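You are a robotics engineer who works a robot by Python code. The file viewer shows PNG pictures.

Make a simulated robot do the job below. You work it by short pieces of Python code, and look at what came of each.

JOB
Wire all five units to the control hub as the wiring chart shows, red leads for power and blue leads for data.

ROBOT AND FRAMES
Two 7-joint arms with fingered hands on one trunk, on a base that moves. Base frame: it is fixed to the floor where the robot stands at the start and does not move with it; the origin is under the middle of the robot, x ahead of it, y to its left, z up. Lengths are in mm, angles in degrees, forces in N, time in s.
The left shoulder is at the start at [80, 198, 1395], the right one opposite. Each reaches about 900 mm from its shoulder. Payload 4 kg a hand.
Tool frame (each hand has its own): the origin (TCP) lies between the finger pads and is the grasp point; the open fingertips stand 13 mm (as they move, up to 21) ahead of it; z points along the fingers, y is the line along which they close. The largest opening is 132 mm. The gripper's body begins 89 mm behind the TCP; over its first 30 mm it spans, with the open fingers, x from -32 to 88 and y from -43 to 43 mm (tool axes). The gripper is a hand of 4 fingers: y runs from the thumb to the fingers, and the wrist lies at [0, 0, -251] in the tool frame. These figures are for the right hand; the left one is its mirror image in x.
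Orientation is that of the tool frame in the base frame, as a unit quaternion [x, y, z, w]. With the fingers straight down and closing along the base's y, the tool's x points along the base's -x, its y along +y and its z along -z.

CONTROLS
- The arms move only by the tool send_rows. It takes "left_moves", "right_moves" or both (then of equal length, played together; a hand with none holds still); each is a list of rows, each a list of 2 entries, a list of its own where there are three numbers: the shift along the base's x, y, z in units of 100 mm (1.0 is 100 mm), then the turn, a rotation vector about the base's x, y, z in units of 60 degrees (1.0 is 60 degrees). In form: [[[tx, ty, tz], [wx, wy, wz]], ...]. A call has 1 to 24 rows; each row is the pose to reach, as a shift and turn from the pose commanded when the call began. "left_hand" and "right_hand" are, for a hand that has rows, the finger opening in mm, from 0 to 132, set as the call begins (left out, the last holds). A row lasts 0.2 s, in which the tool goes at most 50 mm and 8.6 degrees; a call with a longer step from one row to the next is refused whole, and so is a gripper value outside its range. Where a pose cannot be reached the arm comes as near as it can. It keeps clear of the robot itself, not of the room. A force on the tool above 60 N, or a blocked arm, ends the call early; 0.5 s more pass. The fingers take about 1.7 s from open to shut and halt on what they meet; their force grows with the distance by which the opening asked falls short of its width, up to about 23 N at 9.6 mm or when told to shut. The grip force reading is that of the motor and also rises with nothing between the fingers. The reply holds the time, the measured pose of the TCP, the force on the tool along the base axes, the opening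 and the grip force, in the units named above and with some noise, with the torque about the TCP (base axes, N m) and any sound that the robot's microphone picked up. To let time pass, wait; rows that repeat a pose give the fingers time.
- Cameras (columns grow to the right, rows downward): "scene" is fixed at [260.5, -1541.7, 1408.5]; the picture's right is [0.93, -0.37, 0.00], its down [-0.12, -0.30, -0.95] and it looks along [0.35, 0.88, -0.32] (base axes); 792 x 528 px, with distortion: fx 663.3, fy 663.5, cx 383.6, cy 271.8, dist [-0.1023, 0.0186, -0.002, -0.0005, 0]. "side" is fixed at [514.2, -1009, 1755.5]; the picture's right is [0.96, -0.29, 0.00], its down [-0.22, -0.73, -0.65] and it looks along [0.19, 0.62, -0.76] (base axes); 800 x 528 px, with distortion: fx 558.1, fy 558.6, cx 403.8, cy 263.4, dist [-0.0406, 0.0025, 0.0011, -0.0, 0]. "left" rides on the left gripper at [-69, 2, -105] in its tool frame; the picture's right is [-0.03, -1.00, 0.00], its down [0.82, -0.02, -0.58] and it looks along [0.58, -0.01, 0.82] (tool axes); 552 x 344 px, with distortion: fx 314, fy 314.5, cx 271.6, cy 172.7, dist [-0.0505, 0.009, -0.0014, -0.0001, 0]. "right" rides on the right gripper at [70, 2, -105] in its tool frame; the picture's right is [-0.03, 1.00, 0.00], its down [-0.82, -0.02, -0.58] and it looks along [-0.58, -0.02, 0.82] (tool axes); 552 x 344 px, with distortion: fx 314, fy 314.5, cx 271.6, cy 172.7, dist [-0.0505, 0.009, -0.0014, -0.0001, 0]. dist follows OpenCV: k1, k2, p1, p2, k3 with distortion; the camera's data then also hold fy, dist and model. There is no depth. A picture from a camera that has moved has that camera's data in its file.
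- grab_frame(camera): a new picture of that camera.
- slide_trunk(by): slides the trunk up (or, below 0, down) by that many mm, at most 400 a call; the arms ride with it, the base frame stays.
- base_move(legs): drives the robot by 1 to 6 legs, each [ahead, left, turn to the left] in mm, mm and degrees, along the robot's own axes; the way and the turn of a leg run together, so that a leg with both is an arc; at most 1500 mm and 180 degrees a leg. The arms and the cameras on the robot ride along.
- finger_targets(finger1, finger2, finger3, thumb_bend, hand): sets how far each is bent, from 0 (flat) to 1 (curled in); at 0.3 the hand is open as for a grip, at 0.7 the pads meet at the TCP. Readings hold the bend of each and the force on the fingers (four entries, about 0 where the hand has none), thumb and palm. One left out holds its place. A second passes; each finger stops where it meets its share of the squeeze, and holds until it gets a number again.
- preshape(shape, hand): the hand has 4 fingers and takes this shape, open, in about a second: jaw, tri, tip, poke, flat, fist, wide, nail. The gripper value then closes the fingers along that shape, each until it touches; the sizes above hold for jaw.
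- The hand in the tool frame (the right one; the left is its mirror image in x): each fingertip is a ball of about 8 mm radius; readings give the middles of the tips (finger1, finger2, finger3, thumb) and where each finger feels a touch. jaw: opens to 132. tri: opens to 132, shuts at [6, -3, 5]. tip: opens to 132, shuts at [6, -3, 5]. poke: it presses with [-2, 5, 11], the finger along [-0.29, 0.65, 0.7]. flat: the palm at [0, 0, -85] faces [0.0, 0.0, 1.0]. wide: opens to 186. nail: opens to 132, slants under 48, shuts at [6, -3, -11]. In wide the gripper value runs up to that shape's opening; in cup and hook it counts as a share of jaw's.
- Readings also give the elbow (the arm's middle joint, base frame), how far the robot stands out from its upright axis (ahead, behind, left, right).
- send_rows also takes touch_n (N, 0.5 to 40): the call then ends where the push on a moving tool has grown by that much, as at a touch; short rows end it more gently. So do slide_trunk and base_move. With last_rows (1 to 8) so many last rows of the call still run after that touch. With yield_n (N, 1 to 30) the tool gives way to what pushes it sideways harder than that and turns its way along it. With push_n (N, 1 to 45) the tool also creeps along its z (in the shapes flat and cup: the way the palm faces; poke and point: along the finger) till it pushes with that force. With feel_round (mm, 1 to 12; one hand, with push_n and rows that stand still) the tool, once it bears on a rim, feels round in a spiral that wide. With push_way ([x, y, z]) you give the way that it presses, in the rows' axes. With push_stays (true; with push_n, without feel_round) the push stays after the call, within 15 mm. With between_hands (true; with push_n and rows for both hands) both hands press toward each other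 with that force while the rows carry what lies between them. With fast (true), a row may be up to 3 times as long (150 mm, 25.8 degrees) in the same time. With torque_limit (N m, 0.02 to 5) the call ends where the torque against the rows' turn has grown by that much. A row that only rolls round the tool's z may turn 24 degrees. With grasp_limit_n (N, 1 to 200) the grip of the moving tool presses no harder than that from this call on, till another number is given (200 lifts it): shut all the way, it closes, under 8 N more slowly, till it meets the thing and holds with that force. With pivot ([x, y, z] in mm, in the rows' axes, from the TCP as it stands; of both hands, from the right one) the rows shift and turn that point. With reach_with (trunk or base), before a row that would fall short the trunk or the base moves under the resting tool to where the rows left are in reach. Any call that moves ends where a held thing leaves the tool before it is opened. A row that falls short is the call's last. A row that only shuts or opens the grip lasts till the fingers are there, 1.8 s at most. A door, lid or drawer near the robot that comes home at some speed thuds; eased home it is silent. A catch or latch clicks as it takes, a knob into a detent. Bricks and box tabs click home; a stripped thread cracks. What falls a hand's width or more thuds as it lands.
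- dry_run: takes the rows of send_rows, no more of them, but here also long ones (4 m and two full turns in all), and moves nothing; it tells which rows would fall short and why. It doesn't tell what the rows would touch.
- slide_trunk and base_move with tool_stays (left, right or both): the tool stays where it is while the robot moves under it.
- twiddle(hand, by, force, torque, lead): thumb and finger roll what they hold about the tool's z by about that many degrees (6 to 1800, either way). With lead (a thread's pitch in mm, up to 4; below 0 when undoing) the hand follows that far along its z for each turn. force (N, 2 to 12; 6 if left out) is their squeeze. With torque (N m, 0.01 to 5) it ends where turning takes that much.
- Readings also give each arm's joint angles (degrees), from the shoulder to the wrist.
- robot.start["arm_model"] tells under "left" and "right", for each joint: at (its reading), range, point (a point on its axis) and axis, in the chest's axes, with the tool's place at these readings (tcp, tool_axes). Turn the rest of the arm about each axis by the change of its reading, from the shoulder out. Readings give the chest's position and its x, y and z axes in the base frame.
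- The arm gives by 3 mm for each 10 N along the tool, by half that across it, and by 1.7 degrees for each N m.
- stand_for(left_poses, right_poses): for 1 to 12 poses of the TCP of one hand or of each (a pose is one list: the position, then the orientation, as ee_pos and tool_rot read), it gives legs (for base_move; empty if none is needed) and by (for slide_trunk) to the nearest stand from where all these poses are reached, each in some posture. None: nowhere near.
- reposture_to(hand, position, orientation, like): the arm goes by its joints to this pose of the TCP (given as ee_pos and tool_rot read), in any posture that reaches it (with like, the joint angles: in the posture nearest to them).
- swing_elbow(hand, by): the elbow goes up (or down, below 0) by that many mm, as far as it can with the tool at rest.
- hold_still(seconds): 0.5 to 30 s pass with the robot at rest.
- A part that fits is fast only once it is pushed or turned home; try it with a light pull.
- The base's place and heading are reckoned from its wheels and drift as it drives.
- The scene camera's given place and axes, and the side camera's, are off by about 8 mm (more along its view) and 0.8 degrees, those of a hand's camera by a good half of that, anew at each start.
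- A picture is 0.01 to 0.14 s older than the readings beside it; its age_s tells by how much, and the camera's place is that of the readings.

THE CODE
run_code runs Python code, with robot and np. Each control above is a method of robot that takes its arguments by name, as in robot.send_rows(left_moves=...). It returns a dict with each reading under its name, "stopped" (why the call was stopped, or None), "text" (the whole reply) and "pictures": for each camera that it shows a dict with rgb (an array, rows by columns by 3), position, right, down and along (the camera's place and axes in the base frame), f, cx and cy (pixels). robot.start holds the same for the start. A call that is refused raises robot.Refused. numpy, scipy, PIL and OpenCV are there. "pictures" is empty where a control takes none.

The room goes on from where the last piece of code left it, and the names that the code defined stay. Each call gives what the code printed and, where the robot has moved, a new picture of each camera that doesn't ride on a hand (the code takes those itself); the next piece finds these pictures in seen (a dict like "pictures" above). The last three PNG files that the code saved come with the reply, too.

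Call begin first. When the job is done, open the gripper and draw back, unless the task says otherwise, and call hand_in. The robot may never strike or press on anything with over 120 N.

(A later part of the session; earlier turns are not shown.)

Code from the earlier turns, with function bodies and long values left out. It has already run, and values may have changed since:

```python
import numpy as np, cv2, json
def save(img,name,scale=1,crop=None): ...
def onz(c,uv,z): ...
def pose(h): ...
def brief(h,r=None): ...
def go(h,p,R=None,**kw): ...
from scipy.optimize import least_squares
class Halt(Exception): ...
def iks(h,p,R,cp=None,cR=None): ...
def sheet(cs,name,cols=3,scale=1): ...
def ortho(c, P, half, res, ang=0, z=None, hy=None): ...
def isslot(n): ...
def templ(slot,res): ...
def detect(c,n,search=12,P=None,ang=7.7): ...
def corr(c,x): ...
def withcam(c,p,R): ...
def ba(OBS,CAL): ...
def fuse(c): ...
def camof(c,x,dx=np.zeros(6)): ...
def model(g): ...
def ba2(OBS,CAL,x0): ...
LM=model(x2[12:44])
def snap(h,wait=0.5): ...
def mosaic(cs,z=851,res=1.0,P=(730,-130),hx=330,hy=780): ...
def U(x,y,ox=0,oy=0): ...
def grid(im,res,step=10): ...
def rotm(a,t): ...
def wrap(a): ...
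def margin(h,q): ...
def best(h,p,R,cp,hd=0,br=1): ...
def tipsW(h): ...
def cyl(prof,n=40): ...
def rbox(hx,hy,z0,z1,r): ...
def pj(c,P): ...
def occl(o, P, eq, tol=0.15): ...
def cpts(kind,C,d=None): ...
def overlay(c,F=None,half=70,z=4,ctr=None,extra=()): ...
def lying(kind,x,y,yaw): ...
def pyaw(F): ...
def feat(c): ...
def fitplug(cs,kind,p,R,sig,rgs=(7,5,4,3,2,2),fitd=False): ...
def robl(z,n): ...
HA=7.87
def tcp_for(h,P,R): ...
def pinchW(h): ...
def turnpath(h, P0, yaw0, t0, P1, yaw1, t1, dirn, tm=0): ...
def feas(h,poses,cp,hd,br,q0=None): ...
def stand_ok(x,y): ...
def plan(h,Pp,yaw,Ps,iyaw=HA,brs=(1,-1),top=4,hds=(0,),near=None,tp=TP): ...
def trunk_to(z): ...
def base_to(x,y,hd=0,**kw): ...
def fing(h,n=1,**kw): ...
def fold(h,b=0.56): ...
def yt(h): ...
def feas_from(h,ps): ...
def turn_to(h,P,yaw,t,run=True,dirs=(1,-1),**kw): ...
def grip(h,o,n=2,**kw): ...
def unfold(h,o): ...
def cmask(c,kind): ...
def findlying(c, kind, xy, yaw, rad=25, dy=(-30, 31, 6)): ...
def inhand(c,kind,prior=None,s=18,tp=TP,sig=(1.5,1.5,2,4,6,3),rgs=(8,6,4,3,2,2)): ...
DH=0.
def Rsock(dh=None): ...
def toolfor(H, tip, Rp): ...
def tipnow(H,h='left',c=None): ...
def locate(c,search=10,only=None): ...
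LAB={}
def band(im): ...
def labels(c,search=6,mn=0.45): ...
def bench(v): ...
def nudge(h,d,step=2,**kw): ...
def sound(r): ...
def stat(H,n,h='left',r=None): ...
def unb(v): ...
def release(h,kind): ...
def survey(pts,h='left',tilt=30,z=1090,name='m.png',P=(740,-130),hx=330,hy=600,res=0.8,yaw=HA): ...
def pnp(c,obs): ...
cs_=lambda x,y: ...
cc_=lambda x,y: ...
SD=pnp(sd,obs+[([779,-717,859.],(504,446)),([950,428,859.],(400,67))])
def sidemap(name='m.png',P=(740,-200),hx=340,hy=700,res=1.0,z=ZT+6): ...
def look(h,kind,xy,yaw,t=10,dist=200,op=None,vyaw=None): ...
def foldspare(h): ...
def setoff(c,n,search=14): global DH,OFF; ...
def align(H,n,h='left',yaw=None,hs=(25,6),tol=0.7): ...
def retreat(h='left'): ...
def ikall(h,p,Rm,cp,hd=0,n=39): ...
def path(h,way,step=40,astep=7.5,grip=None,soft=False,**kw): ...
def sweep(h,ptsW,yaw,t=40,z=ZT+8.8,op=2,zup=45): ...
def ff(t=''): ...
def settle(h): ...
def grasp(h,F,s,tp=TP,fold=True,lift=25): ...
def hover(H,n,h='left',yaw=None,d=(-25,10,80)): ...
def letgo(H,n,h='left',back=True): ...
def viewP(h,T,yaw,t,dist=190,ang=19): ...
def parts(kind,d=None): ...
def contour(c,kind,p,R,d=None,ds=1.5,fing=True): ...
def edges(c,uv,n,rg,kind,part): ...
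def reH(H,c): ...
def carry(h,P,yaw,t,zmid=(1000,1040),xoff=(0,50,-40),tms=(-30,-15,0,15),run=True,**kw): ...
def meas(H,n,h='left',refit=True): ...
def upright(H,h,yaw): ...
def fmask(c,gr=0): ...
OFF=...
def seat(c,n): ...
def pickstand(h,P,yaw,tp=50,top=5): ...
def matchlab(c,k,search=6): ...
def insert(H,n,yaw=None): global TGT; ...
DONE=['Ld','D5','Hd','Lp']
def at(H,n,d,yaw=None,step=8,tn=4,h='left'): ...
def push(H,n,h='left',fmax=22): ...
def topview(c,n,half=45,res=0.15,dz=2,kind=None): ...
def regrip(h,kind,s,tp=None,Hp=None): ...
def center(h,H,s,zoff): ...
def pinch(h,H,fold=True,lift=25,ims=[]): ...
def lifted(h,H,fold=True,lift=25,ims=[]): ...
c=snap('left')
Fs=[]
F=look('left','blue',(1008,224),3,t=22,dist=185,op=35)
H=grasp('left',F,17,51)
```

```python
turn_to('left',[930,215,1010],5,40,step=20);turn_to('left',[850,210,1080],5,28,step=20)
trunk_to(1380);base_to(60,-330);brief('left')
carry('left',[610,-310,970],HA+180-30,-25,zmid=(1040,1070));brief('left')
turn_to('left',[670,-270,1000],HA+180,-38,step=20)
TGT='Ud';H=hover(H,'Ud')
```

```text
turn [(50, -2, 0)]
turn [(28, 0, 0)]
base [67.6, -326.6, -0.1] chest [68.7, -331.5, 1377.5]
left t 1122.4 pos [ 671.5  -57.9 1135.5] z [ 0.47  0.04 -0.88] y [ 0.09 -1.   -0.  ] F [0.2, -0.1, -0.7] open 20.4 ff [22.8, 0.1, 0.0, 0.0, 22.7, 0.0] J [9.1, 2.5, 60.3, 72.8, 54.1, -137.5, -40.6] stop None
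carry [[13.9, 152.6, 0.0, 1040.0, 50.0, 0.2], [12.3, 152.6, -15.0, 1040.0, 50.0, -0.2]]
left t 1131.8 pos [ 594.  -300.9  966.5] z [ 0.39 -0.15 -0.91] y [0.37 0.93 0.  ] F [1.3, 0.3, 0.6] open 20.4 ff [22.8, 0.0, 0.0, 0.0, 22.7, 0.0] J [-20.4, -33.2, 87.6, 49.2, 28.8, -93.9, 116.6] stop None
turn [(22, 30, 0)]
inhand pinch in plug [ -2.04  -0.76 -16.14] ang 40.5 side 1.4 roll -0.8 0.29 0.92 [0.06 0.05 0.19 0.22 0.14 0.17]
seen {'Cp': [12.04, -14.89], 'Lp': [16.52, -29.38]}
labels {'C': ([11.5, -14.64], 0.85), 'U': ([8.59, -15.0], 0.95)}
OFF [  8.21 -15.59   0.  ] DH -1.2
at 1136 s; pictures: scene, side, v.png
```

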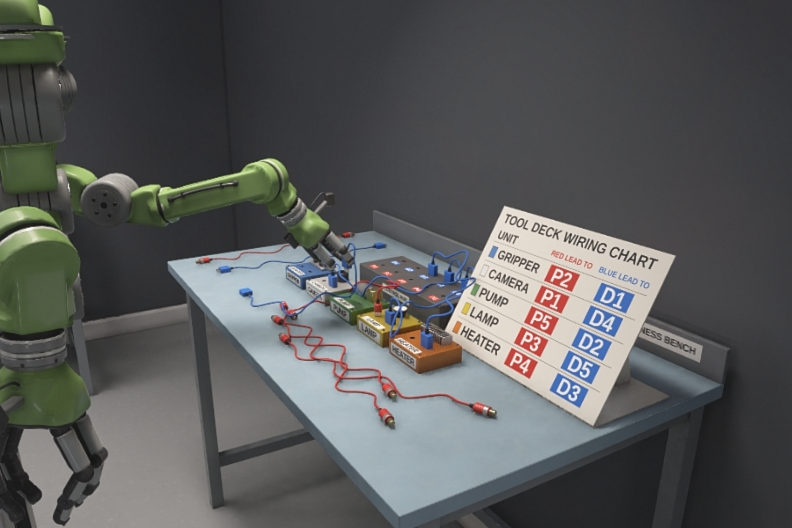

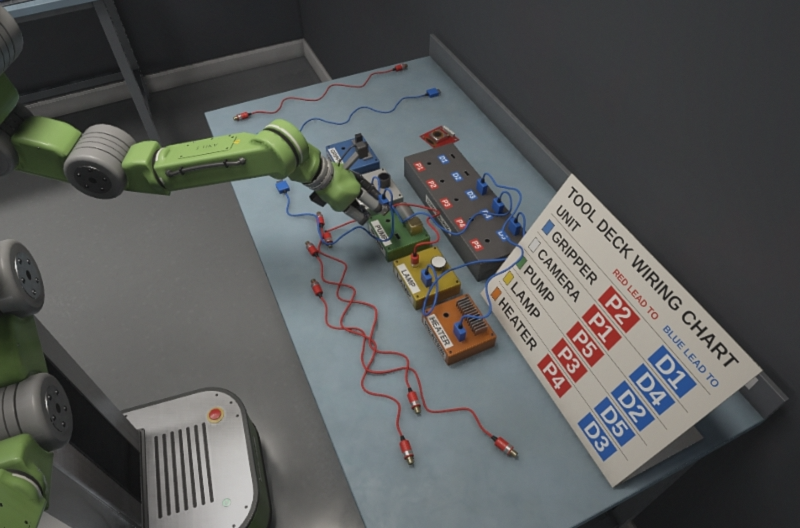

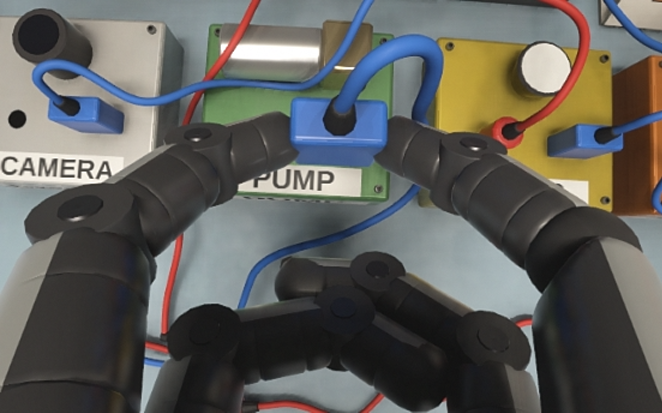

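```python
def locate(c,search=10,only=None):
    out={}
    for n in (only or LM):
        if n in DONE: continue
        d=detect(c,n,search,LM[n]+OFF,HA+DH)
        if d and d[1]>0.8: out[n]=d[2]-LM[n]
    print('seen',{k:np.round(v[:2],2).tolist() for k,v in out.items()});return out
H=insert(H,'Ud')
```

```text
err [-2.5  1.  25.1] lab 0.9 lean [-0.6 -0.1] yaw -1.4 F [-0.3 -0.  -0. ] s -16.1 ang 41.0 fit 0.89 ff [23  0  0  0 23]
  err [-0.8 -0.7  6.1] lab 0.91 lean [0.6 0. ] yaw -1.3 F [-0.2  0.1 -0.1] s -16.1 ang 40.3 fit 0.93 ff [23  0  0  0 23]
  err [-0.4 -0.9  2.1] lab 0.92 lean [0.6 0.3] yaw -1.2 F [0.1 1.2 1. ] s -16.0 ang 40.4 fit 0.92 ff [24  0  0  0 23]
  err [-0.4 -0.6  2.3] lab 0.92 lean [0.8 0.3] yaw -0.9 F [-0.5  2.3  5.1] s -15.6 ang 40.6 fit 0.92 ff [25  0  0  0 23]
  err [-0.5 -0.   0.2] lab 0.96 lean [2.  0.4] yaw -0.9 F [-0.4  1.9  6.8] s -15.4 ang 39.4 fit 0.91 ff [26  0  0  0 23]
  err [-0.3 -0.1 -1.2] lab 0.93 lean [0.2 0.3] yaw -0.9 F [-1.1  1.9  9.4] s -15.2 ang 41.4 fit 0.92 ff [26  0  0  0 24]
  err [-0.3 -0.1 -1.8] lab 0.93 lean [0.1 0.4] yaw -0.8 F [-1.4  2.8 12.4] s -14.8 ang 41.8 fit 0.92 ff [28  0  0  0 24]
  err [-0.3 -0.1 -5.7] lab 0.96 lean [ 1.2 -0.1] yaw -0.7 F [-2.1  1.4 10.8] s -14.8 ang 40.6 fit 0.92 ff [27  0  0  0 25]
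['heard: snap']
  err [-0.3 -0.1 -5.8] lab 0.96 lean [ 1.2 -0.1] yaw -0.7 F [-2.7  2.9 13.4] s -14.6 ang 40.9 fit 0.92 ff [28  0  0  0 25]
HOME z -5.7 -5.8
  err [-0.3 -0.  -6.4] lab 0.96 lean [ 1.2 -0.2] yaw -0.6 F [-0.1  0.7  6. ] s -15.2 ang 40.2 fit 0.92 ff [25  0  0  0 25]
  err [-0.4 -0.1 -5.7] lab 0.96 lean [ 1.2 -0.3] yaw -0.7 F [ 1.1 -1.3  0.6] s -15.7 ang 39.8 fit 0.92 ff [23  0  0  0 25]
  err [-0.3 -0.1 -5.5] lab 0.96 lean [ 1.1 -0.2] yaw -0.7 F [-0.6 -2.  -1.7] s -16.0 ang 39.8 fit 0.92 ff [22  0  0  0 25]
open [-17.4, 31.1, 5.2] [-18.1, -30.0, 0.2] [0.0, 0.1, 0.0, 0.1, 0.0, 0.0] []
None [] [0.0, -0.16, -0.09]
at 1167 s; pictures: scene, side, o.png, l.png
```

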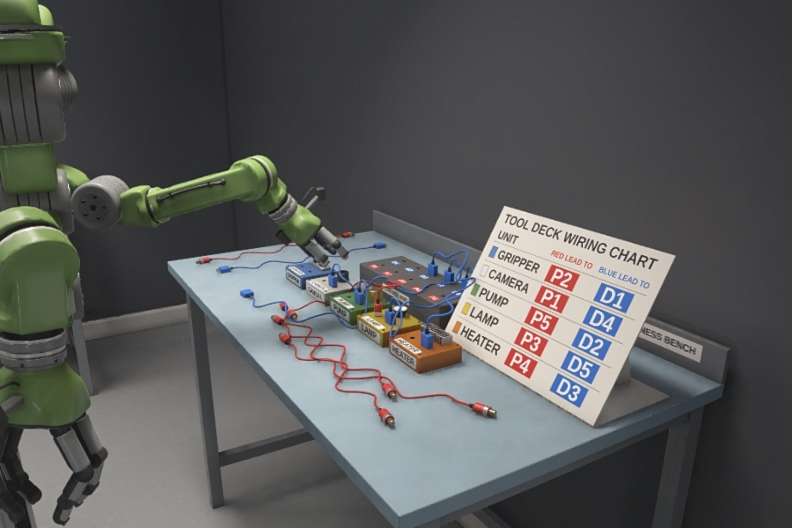

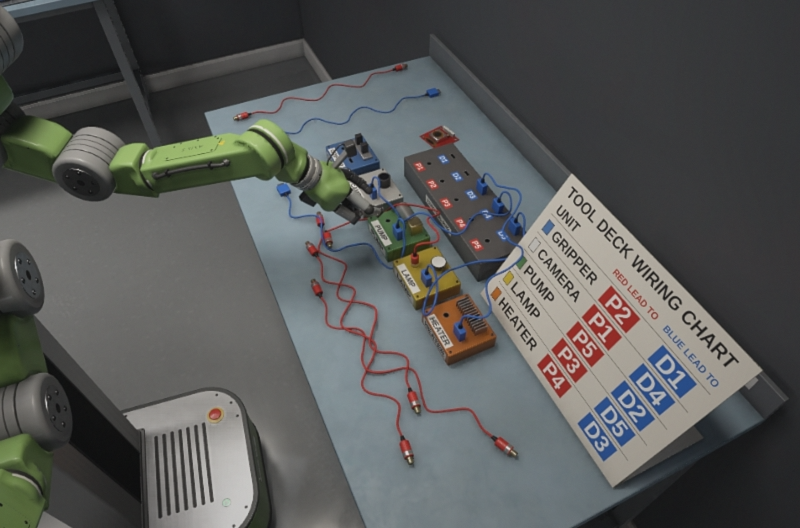

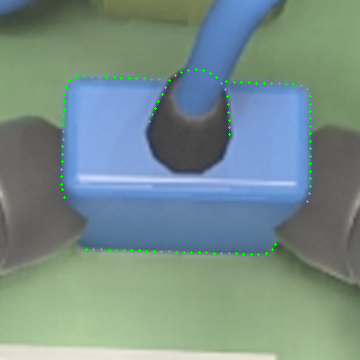

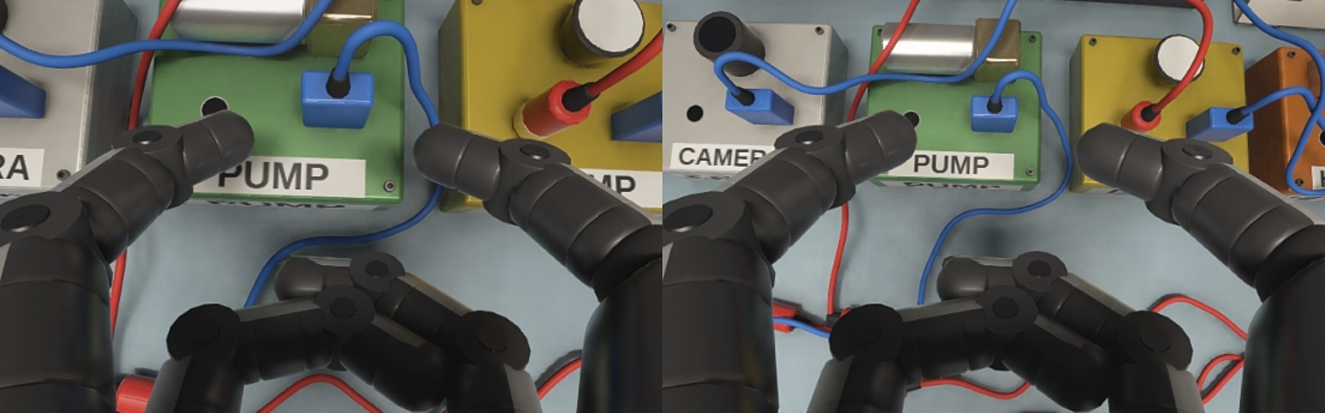

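```python
go('left',pose('left')[0]+[-20,0,60]);unfold('left',38)
p=onz(SD,(284,189),858);print(p)
res=plan('left',p+[0,-5,2],92,LM['D2'],brs=(-1,),top=6,tp=53)
trunk_to(1400);base_to(175,-545)
carry('left',[570,-50,990],92,20,step=40,astep=7.5)
F=look('left','blue',p[:2],92,t=20,op=38);save(F['c'],'v.png',1.0)
H=grasp('left',F,18.5,53)
```

```text
[534.59  -0.73 858.  ]
left br -1 cands 44 [(28.3, 29, 150, -430, 1420, 0, -1, 1), (28.1, 28, 200, -570, 1380, 0, -1, 1), (26.3, 32, 150, -500, 1380, 0, -1, 1), (26.0, 27, 200, -500, 1380, 0, -1, 1), (22.9, 33, 200, -640, 1330, 0, -1, 1), (22.0, 30, 150, -360, 1420, 0, -1, 1)]
base [179.4, -549.3, -0.0] chest [179.1, -552.4, 1400.1]
carry [[21.6, -95.2, -15.0, 1000.0, 50.0, -0.2], [21.0, -95.2, -30.0, 1000.0, 50.0, 0.2]]
turn [(27, -1, 0)]
lying [544.26   1.17 857.15] 100.8 score 0.88 0.17 0.97
turn [(32, 9, 0)]
pre [-0.01  0.03 -0.1 ] 100.6 0.16 0.93
down False [1.25 2.01 0.5 ] [0.0, 0.0, 0.0, 0.0, 0.1, 0.1]
inhand pinch in plug [ -3.57  -1.12 -17.24] ang 36.0 side 0.0 roll 0.1 0.19 0.89 [0.04 0.03 0.16 0.19 0.13 0.15]
inhand pinch in plug [ -2.74  -0.39 -19.34] ang 36.3 side 0.0 roll 0.1 0.19 0.89 [0.04 0.04 0.17 0.21 0.13 0.16]
inhand pinch in plug [ -2.59   0.12 -17.75] ang 36.2 side 0.0 roll 0.2 0.2 0.9 [0.04 0.03 0.17 0.2  0.13 0.16]
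grip [22.2, 0.1, 0.1, 0.0, 22.3, 0.0] 22.7 [-18.1, 16.8, 4.8] [-19.6, -17.8, 5.6] 3.4 -5.6
grip [22.2, 0.0, 0.0, 0.1, 22.4, 0.1] 23.1 [-18.1, 16.8, 4.8] [-19.6, -17.8, 5.6] 3.4 -5.6
fold [18.3, 10.4, -14.9] [22.7, 0.0, 0.1, 0.0, 22.7, 0.0]
inhand pinch in plug [ -1.7   -0.62 -15.57] ang 35.7 side -1.5 roll -0.7 0.37 0.82 [0.05 0.06 0.21 0.29 0.14 0.18]
at 1220 s; pictures: scene, side, v.png, o.png
```

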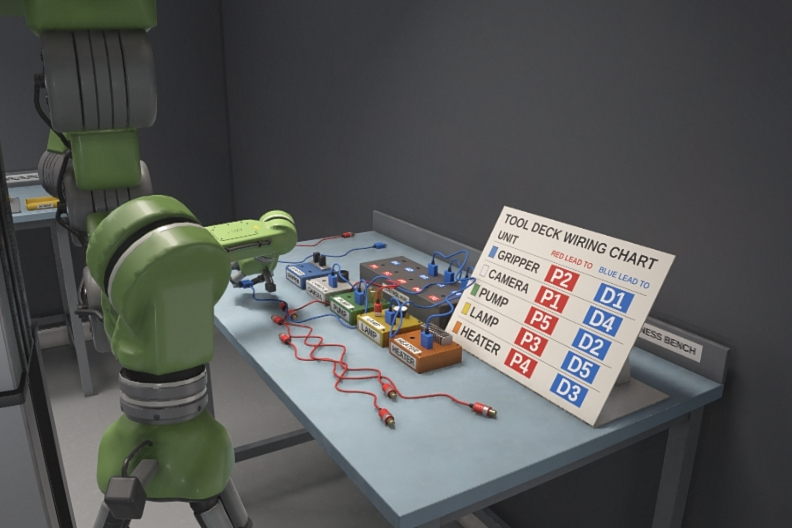

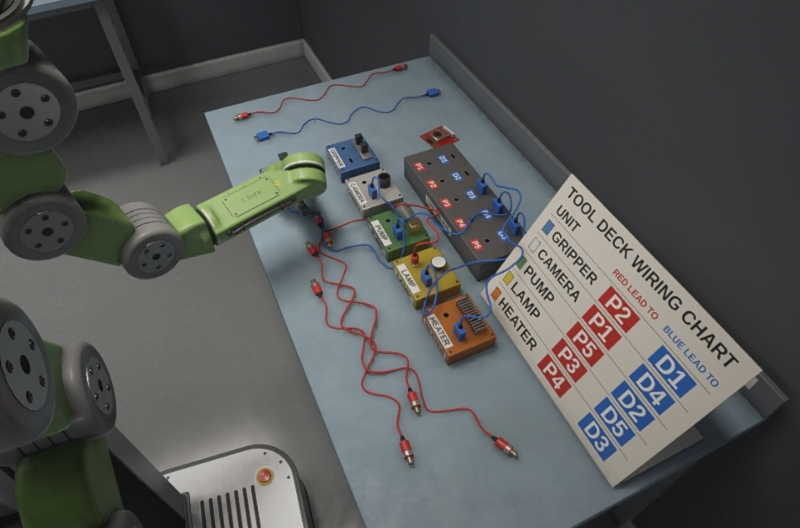

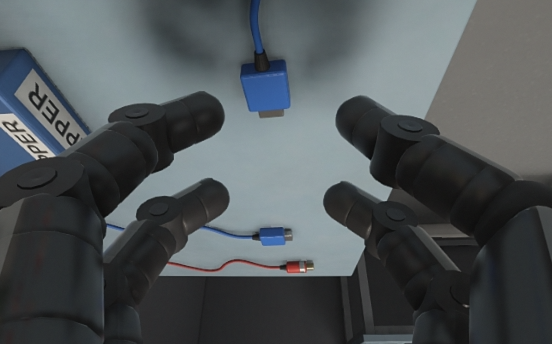

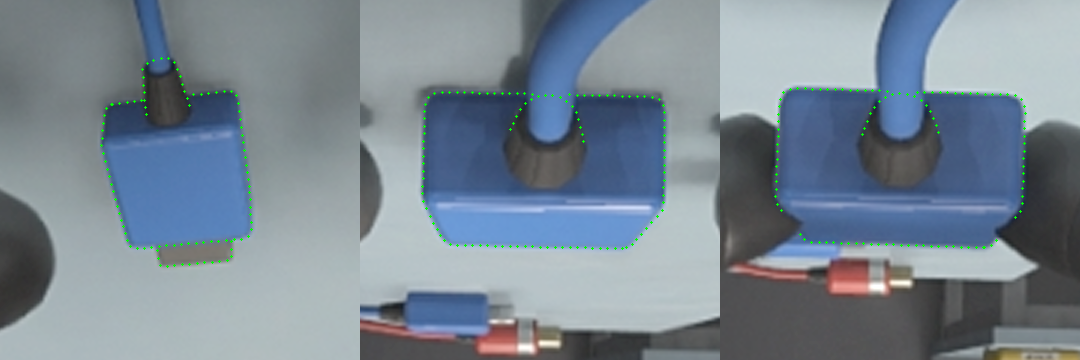

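```python
turn_to('left',[580,-50,1000],100,35,step=20)
carry('left',[790,-150,1090],HA+180,-37,zmid=(1050,1080))
TGT='D2';H=hover(H,'D2',d=(-25,10,100))
```

```text
turn [(32, -1, 0)]
carry [[19.3, 87.9, -30.0, 1050.0, 50.0, 0.0], [16.8, 87.9, -15.0, 1050.0, 50.0, 0.0]]
inhand pinch in plug [ -1.77  -0.49 -15.6 ] ang 37.6 side -1.6 roll -0.8 0.37 0.79 [0.05 0.05 0.19 0.26 0.15 0.18]
seen {'P1': [15.2, -20.54], 'P2': [13.83, -20.55], 'P3': [12.33, -20.92]}
labels {'P1': ([15.16, -20.1], 0.96), 'D2': ([13.95, -22.01], 0.75), 'P3': ([12.35, -20.45], 0.93)}
OFF [ 13.99 -22.1    0.  ] DH -1.24
at 1233 s; pictures: scene, side, v.png
```

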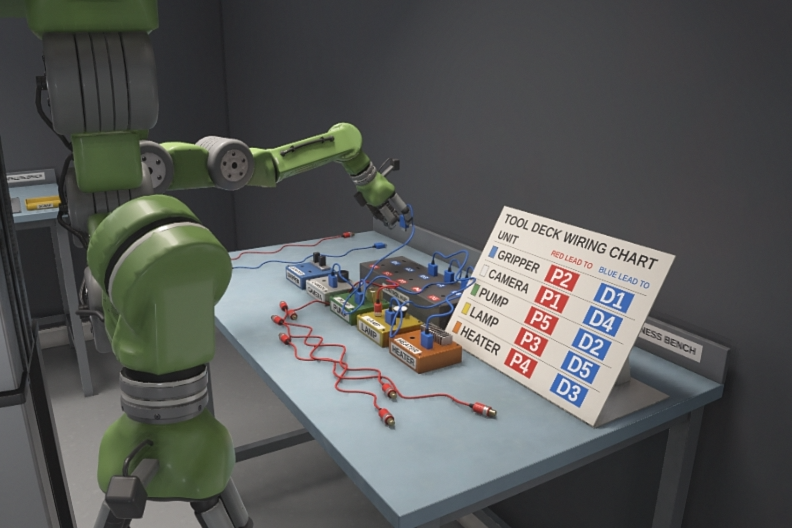

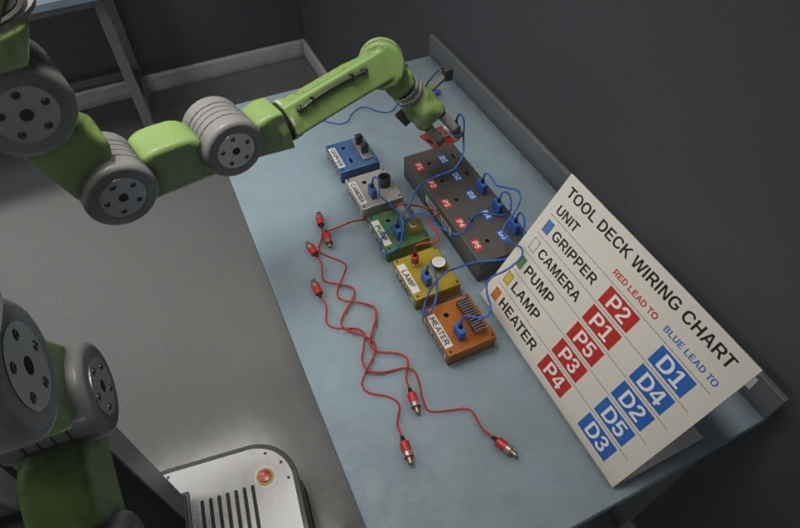

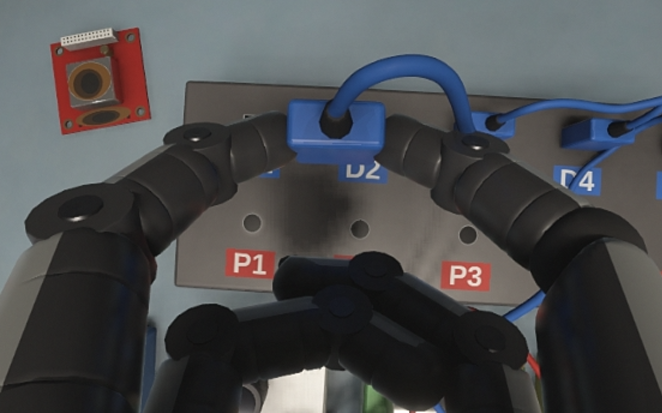

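```python
H=align(H,'D2')
```

```text
err [-0.  -0.4 25.1] lab 0.89 lean [-0.7  0.4] yaw -1.0 F [ 0.1 -0.1 -0.5] s -15.6 ang 38.0 fit 0.87 ff [23  0  0  0 23]
  err [0.7 1.5 5.6] lab 0.84 lean [-0.6  0.2] yaw -1.1 F [ 0.1  0.4 -0.4] s -15.6 ang 38.5 fit 0.77 ff [23  0  0  0 23]
  err [-0.1 -1.7  7. ] lab 0.88 lean [ 0.5 -0.2] yaw -1.0 F [-0.2  0.3 -0.1] s -15.6 ang 37.5 fit 0.89 ff [23  0  0  0 23]
  err [-0.4  0.7  6.9] lab 0.86 lean [ 0.2 -0.2] yaw -1.0 F [ 0.2 -0.  -0.2] s -15.6 ang 37.8 fit 0.88 ff [23  0  0  0 23]
  err [-0.8 -0.1  6.3] lab 0.88 lean [ 0.1 -0.1] yaw -1.0 F [ 0.1  0.2 -0.1] s -15.6 ang 37.9 fit 0.88 ff [23  0  0  0 23]
at 1247 s; pictures: scene, side, l.png, o.png
```

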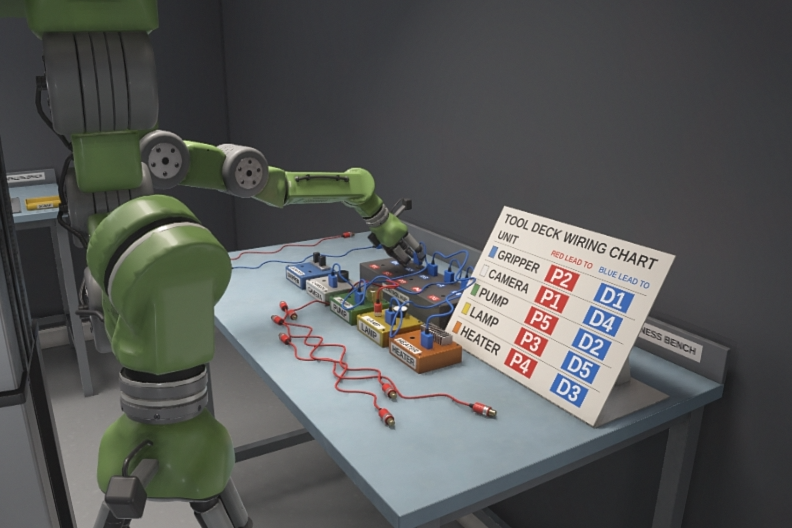

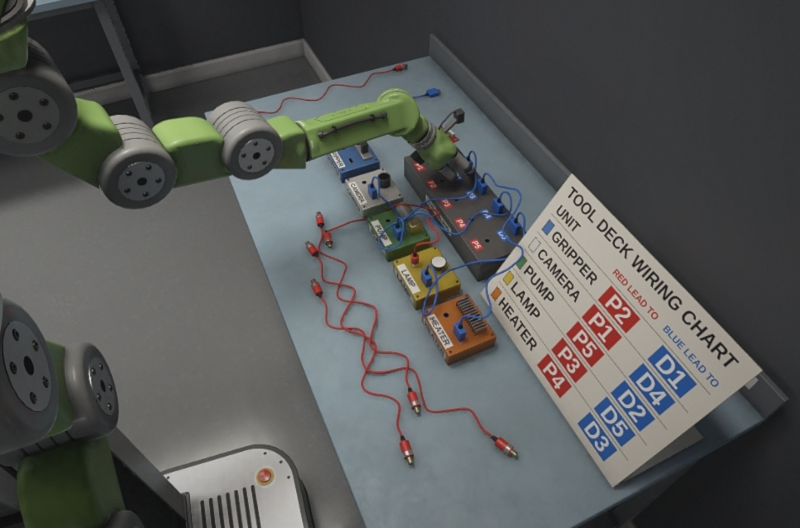

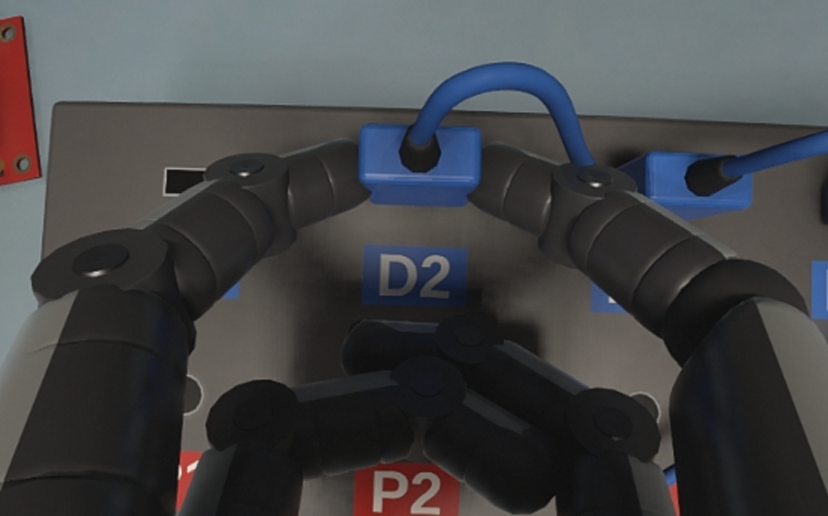

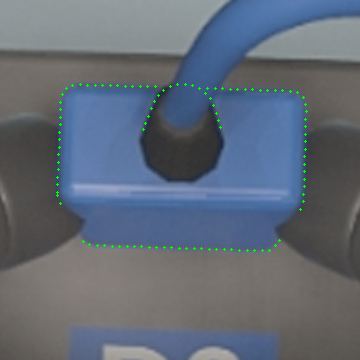

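```python
def finish(H,n):
    H,ok=push(H,n)
    if not ok: raise Halt('not home')
    DONE.append(n);letgo(H,n)
finish(H,'D2')
```

```text
err [-0.4 -0.6  2.3] lab 0.86 lean [ 0.4 -0.3] yaw -1.0 F [-0.   0.1  1.4] s -15.4 ang 37.6 fit 0.89 ff [24  0  0  0 23]
  err [-0.3 -0.4  1.1] lab 0.85 lean [-1.2 -0.7] yaw -1.0 F [-1.3  1.2  4.7] s -15.2 ang 39.4 fit 0.89 ff [24  0  0  0 24]
  err [-0.3 -0.2  0.6] lab 0.85 lean [-1.4 -0.2] yaw -0.9 F [-1.   1.2  7. ] s -14.9 ang 39.8 fit 0.88 ff [25  0  0  0 24]
  err [-0.4 -0.2 -1.2] lab 0.84 lean [ 0.4 -0.5] yaw -0.9 F [-1.   1.   8.5] s -14.7 ang 38.2 fit 0.89 ff [25  0  0  0 24]
  err [-0.3 -0.2 -1.8] lab 0.84 lean [ 0.  -0.7] yaw -0.7 F [-1.6  0.9 11.9] s -14.5 ang 38.9 fit 0.91 ff [26  0  0  0 25]
  err [-0.4 -0.2 -4.9] lab 0.84 lean [ 1.2 -0.3] yaw -0.7 F [-1.4  0.5 11.6] s -14.4 ang 37.7 fit 0.91 ff [25  0  0  0 25]
['heard: snap']
  err [-0.4 -0.1 -5.1] lab 0.83 lean [ 1.1 -0. ] yaw -0.7 F [-1.9  0.5 14. ] s -14.2 ang 37.9 fit 0.9 ff [26  0  0  0 25]
HOME z -4.9 -5.1
  err [-0.4 -0.1 -4.4] lab 0.85 lean [1.3 0. ] yaw -0.7 F [0.5 2.  6.7] s -14.6 ang 37.3 fit 0.88 ff [26  0  0  0 24]
  err [-0.4 -0.2 -5.4] lab 0.84 lean [ 1.4 -0.2] yaw -0.8 F [2.4 0.3 2. ] s -15.2 ang 36.7 fit 0.87 ff [24  0  0  0 23]
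  err [-0.4 -0.1 -5.4] lab 0.85 lean [1.5 0. ] yaw -0.8 F [ 2.   1.1 -0.9] s -15.5 ang 36.3 fit 0.87 ff [23  0  0  0 22]
open [-17.5, 31.7, 5.0] [-18.7, -29.0, -0.5] [0.0, 0.0, 0.0, 0.0, 0.1, 0.0] []
None [] [-0.13, -0.15, 0.02]
at 1272 s; pictures: scene, side, o.png, l.png
```

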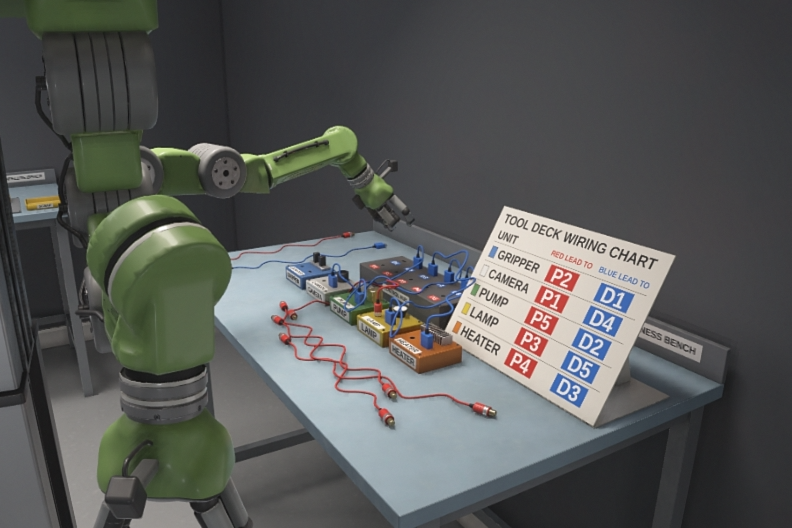

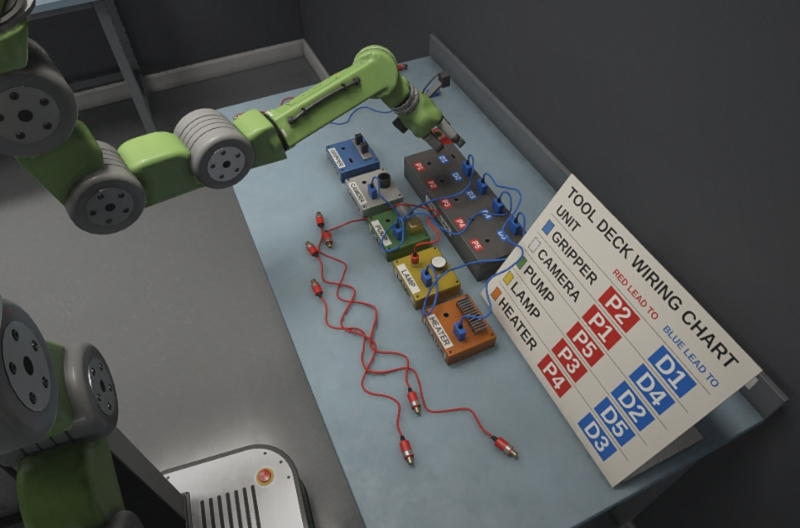

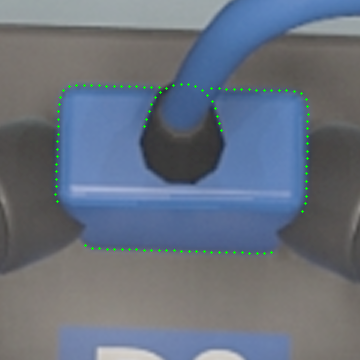

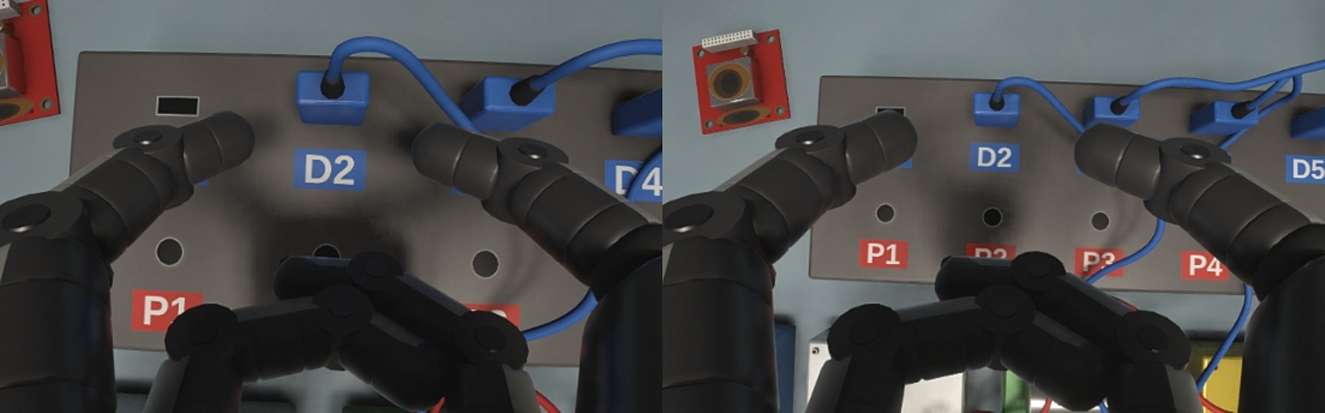

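```python
turn_to('left',[800,-200,1080],HA+180,-38);unfold('left',38)
carry('left',[830,-190,1100],3,25,zmid=(1060,1090),xoff=(0,-40),step=40,astep=7.5)
base_to(262,-25);trunk_to(1340)
p=onz(SD,(433,93),858);print(p)
F=look('left','blue',(1000,267),3,t=22,dist=185,op=38);save(F['c'],'v.png',1.0)
H=grasp('left',F,17,51)
```

```text
turn [(45, 0, 0)]
carry [[22.0, -184.7, -15.0, 1060.0, 0.0, 0.2], [20.2, -184.7, -15.0, 1060.0, 0.0, 0.0]]
base [257.6, -22.1, -0.1] chest [261.5, -20.6, 1382.8]
[996.43 271.79 858.  ]
turn [(41, 0, 0)]
turn [(38, 0, 0)]
lying [1031.37  259.12  856.87] 5.6 score 0.87 0.16 0.8
turn [(42, 2, 0)]
pre [ 0.27 -0.84 -0.02] 5.6 0.16 0.91
down False [-0.74  1.18  0.36] [0.0, 0.1, 0.0, 0.1, 0.0, 0.0]
inhand pinch in plug [ -4.03  -0.21 -17.14] ang 38.3 side -0.1 roll 0.2 0.22 0.9 [0.05 0.03 0.17 0.17 0.14 0.17]
inhand pinch in plug [ -2.79  -0.4  -17.28] ang 39.0 side -0.1 roll 0.2 0.2 0.9 [0.05 0.03 0.16 0.19 0.14 0.16]
grip [22.2, 0.0, 0.0, 0.1, 22.5, 0.0] 23.3 [-18.9, 17.8, 5.2] [-18.8, -17.2, 5.6] 5.6 -3.1
grip [22.6, 0.0, 0.0, 0.0, 22.5, 0.0] 23.0 [-18.9, 17.8, 5.2] [-18.8, -17.2, 5.6] 5.6 -3.1
fold [17.8, 9.2, -16.2] [22.4, 0.0, 0.1, 0.1, 22.3, 0.1]
inhand pinch in plug [ -2.59  -0.18 -16.54] ang 38.0 side -0.9 roll -0.2 0.29 0.9 [0.06 0.06 0.2  0.28 0.15 0.18]
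at 1331 s; pictures: scene, side, v.png, o.png
```

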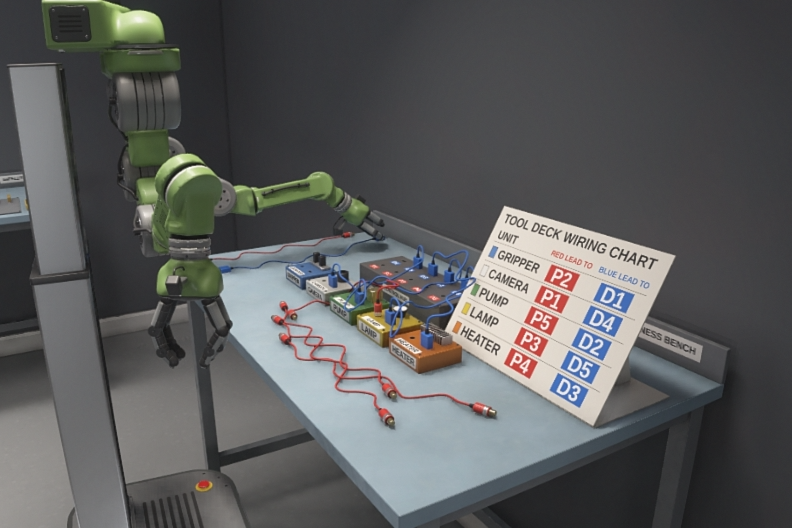

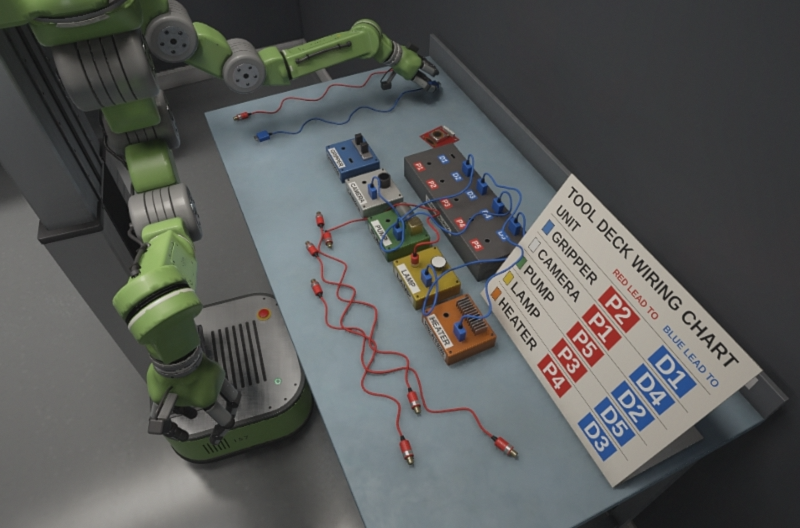

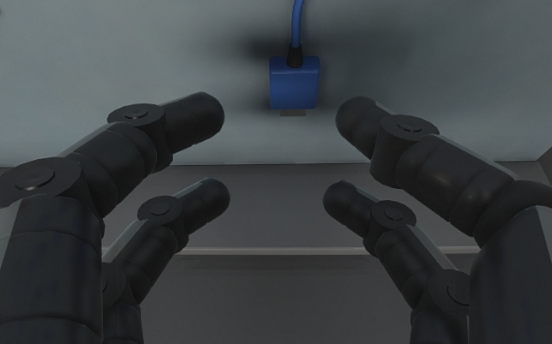

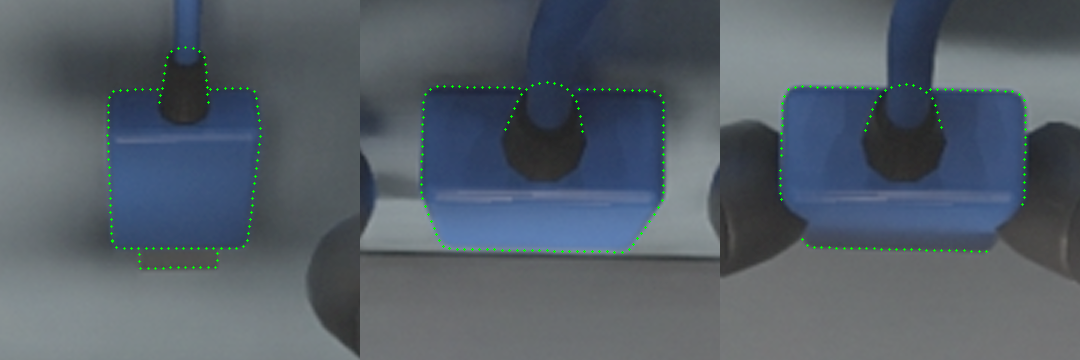

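```python
turn_to('left',[935,260,1010],5,40,step=20);turn_to('left',[850,255,1080],5,28,step=20)
trunk_to(1380);base_to(50,-240);brief('left')
carry('left',[610,-230,970],HA+180-30,-25,zmid=(1040,1070));brief('left')
turn_to('left',[650,-60,1000],HA+180,-38,step=20)
c=snap('left');H=reH(H,c);HG=H
TGT='Gd';H=hover(H,'Gd');c=snap('left');H=reH(H,c);save(overlay(c,H,60,3),'o.png')
```

```text
turn [(49, -1, 0)]
turn [(30, 0, 0)]
base [48.2, -236.0, 0.2] chest [49.0, -240.8, 1379.0]
left t 1339.9 pos [ 651.7   35.2 1137. ] z [ 0.47  0.04 -0.88] y [ 0.09 -1.   -0.  ] F [-0.1, -0.7, -0.7] open 20.1 ff [22.3, 0.0, 0.0, 0.0, 22.4, 0.0] J [9.5, 2.5, 59.7, 73.8, 55.0, -138.5, -40.3] stop None
carry [[19.3, 152.7, 15.0, 1040.0, 50.0, 0.2], [14.8, 152.7, 0.0, 1040.0, 50.0, 0.2]]
left t 1350.2 pos [ 594.6 -222.3  965.7] z [ 0.39 -0.16 -0.91] y [0.38 0.93 0.  ] F [1.3, 0.4, -0.3] open 20.1 ff [22.7, 0.0, 0.0, 0.1, 22.6, 0.1] J [-21.0, -24.4, 77.7, 51.9, 29.5, -96.1, 118.0] stop None
turn [(32, 30, 0), (-1, -330, 0), (-1, -330, -25)]
inhand pinch in plug [ -2.52  -0.01 -16.09] ang 41.6 side 0.1 roll 0.8 0.37 0.88 [0.06 0.06 0.2  0.27 0.16 0.19]
inhand pinch in plug [ -2.46  -0.14 -15.87] ang 41.8 side -0.2 roll 0.6 0.36 0.72 [0.07 0.06 0.19 0.33 0.23 0.24]
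seen {}
labels {'G': ([16.47, -15.78], 0.97)}
OFF [ 16.47 -15.78   0.  ] DH 0.0
inhand pinch in plug [ -2.41  -0.18 -15.72] ang 41.7 side -0.4 roll 0.5 0.39 0.68 [0.07 0.06 0.19 0.32 0.23 0.23]
at 1356 s; pictures: scene, side, v.png, o.png
```

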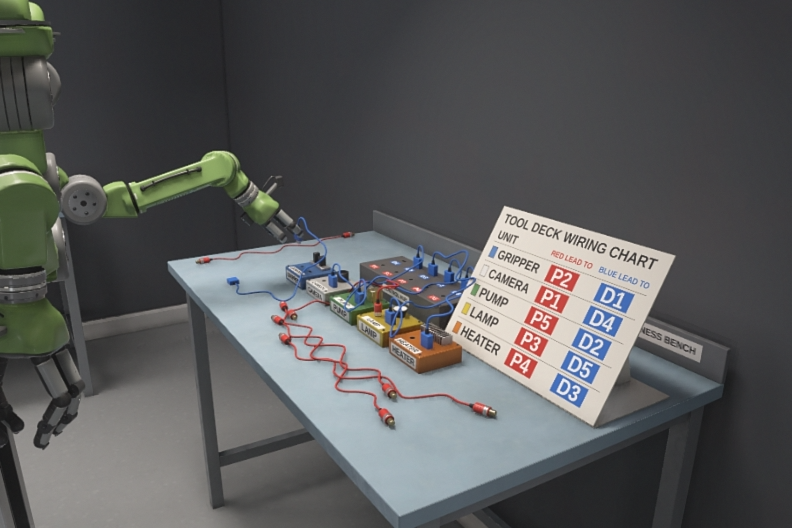

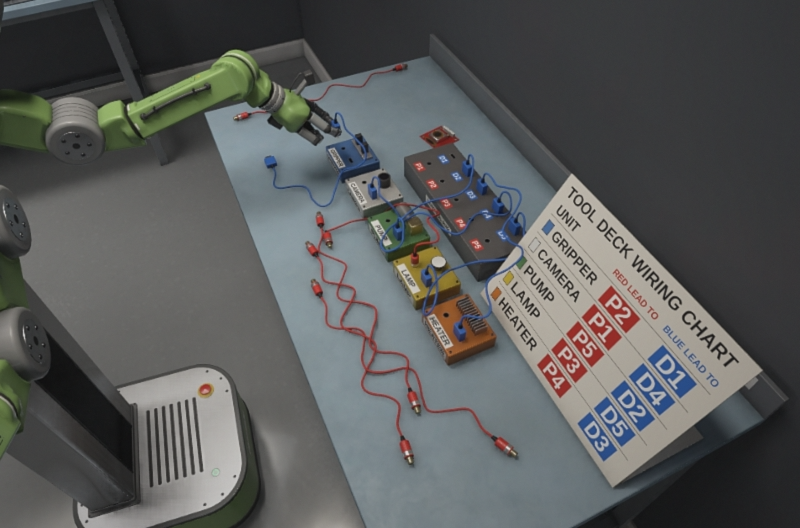

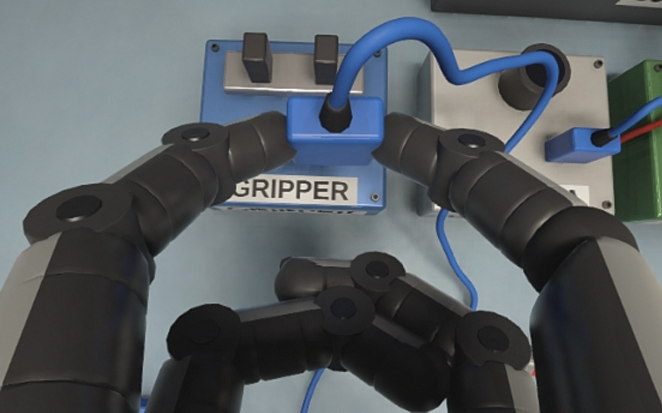

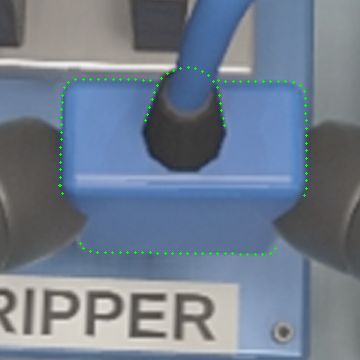

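```python
def setoff(c,n,search=14):
    global OFF,DH,TGT
    TGT=n;o=locate(c,search);lb=labels(c,search,0.6)
    P=[LM[k] for k in o]+[LAB[k][0] for k in lb];D=[o[k] for k in o]+[lb[k][0] for k in lb]
    if not P: print('nothing seen');return
    P=np.array(P)[:,:2]-LM[n][:2];D=np.array(D)[:,:2];md=np.median(D,0);P[len(o):][np.linalg.norm(P[len(o):],axis=1)<60]=0
    f=lambda x:np.r_[(x[:2]+np.radians(x[2])*np.c_[-P[:,1],P[:,0]]-D).ravel()/.3,(x[2]-DH)/.3]
    x=least_squares(f,np.r_[md,DH],loss='cauchy').x;OFF=np.array([x[0],x[1],0]);DH=x[2];print('OFF',OFF,'DH',round(DH,2))
DH=-1.3;setoff(c,'Gd')
H=insert(H,'Gd')
```

```text
seen {}
labels {'G': ([16.47, -15.76], 0.97)}
OFF [ 16.47 -15.76   0.  ] DH -1.3
  err [-0.5  0.6 24.3] lab 0.97 lean [-0.9  0.8] yaw -0.9 F [ 0.   0.3 -0.2] s -16.0 ang 42.6 fit 0.83 ff [23  0  0  0 23]
  err [-0.9  1.2  7.3] lab 0.95 lean [-0.5 -0.1] yaw -1.5 F [-0.1  0.  -0.1] s -16.0 ang 42.7 fit 0.82 ff [23  0  0  0 23]
  err [-0.5 -0.5  5.6] lab 0.95 lean [-0.8 -0. ] yaw -1.2 F [ 0.1  0.3 -0.1] s -16.0 ang 43.0 fit 0.78 ff [23  0  0  0 23]
  err [-0.2 -0.5  1.3] lab 0.94 lean [-0.5 -0.1] yaw -1.9 F [-0.7  0.8  1.5] s -15.9 ang 42.8 fit 0.88 ff [24  0  0  0 23]
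  err [-0.3 -0.4  2.2] lab 0.95 lean [ 0.5 -0. ] yaw -1.5 F [-0.9  1.2  4. ] s -15.6 ang 41.9 fit 0.92 ff [24  0  0  0 23]
  err [-0.4 -0.2  0.2] lab 0.95 lean [-0.1 -0.1] yaw -1.4 F [-1.2  1.6  6.8] s -15.4 ang 42.8 fit 0.88 ff [25  0  0  0 23]
  err [-0.4 -0.2 -0.6] lab 0.95 lean [-0.2 -0.3] yaw -1.4 F [-1.4  1.8  9. ] s -15.1 ang 43.1 fit 0.89 ff [25  0  0  0 24]
  err [-0.4 -0.3 -1.6] lab 0.95 lean [-0.6 -0.6] yaw -1.2 F [-1.7  2.1 12. ] s -14.9 ang 43.7 fit 0.91 ff [26  0  0  0 24]
  err [-0.4 -0.2 -5.9] lab 0.96 lean [ 0.5 -0.2] yaw -1.4 F [-3.   0.8 11.6] s -14.8 ang 42.7 fit 0.89 ff [26  0  0  0 25]
['heard: snap']
  err [-0.4 -0.3 -6.1] lab 0.96 lean [ 1.3 -0.2] yaw -1.3 F [-2.8  1.9 14.2] s -14.6 ang 42.1 fit 0.88 ff [27  0  0  0 25]
HOME z -5.9 -6.1
  err [-0.4 -0.3 -5.4] lab 0.96 lean [ 1.2 -0.2] yaw -1.3 F [-1.5  0.1  6.5] s -15.1 ang 41.4 fit 0.91 ff [25  0  0  0 25]
  err [-0.4 -0.2 -5.8] lab 0.97 lean [ 1.7 -0.3] yaw -1.2 F [ 1.9 -0.9  0.3] s -15.6 ang 40.5 fit 0.92 ff [23  0  0  0 24]
  err [-0.4 -0.1 -5.8] lab 0.96 lean [ 1.3 -0.2] yaw -1.4 F [ 0.1 -1.7 -0.6] s -15.7 ang 40.9 fit 0.92 ff [22  0  0  0 24]
open [-17.6, 31.2, 5.4] [-18.9, -31.2, -0.6] [0.0, 0.0, 0.0, 0.1, 0.0, 0.1] []
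None [] [-0.06, -0.01, 0.06]
at 1387 s; pictures: scene, side, o.png, l.png
```

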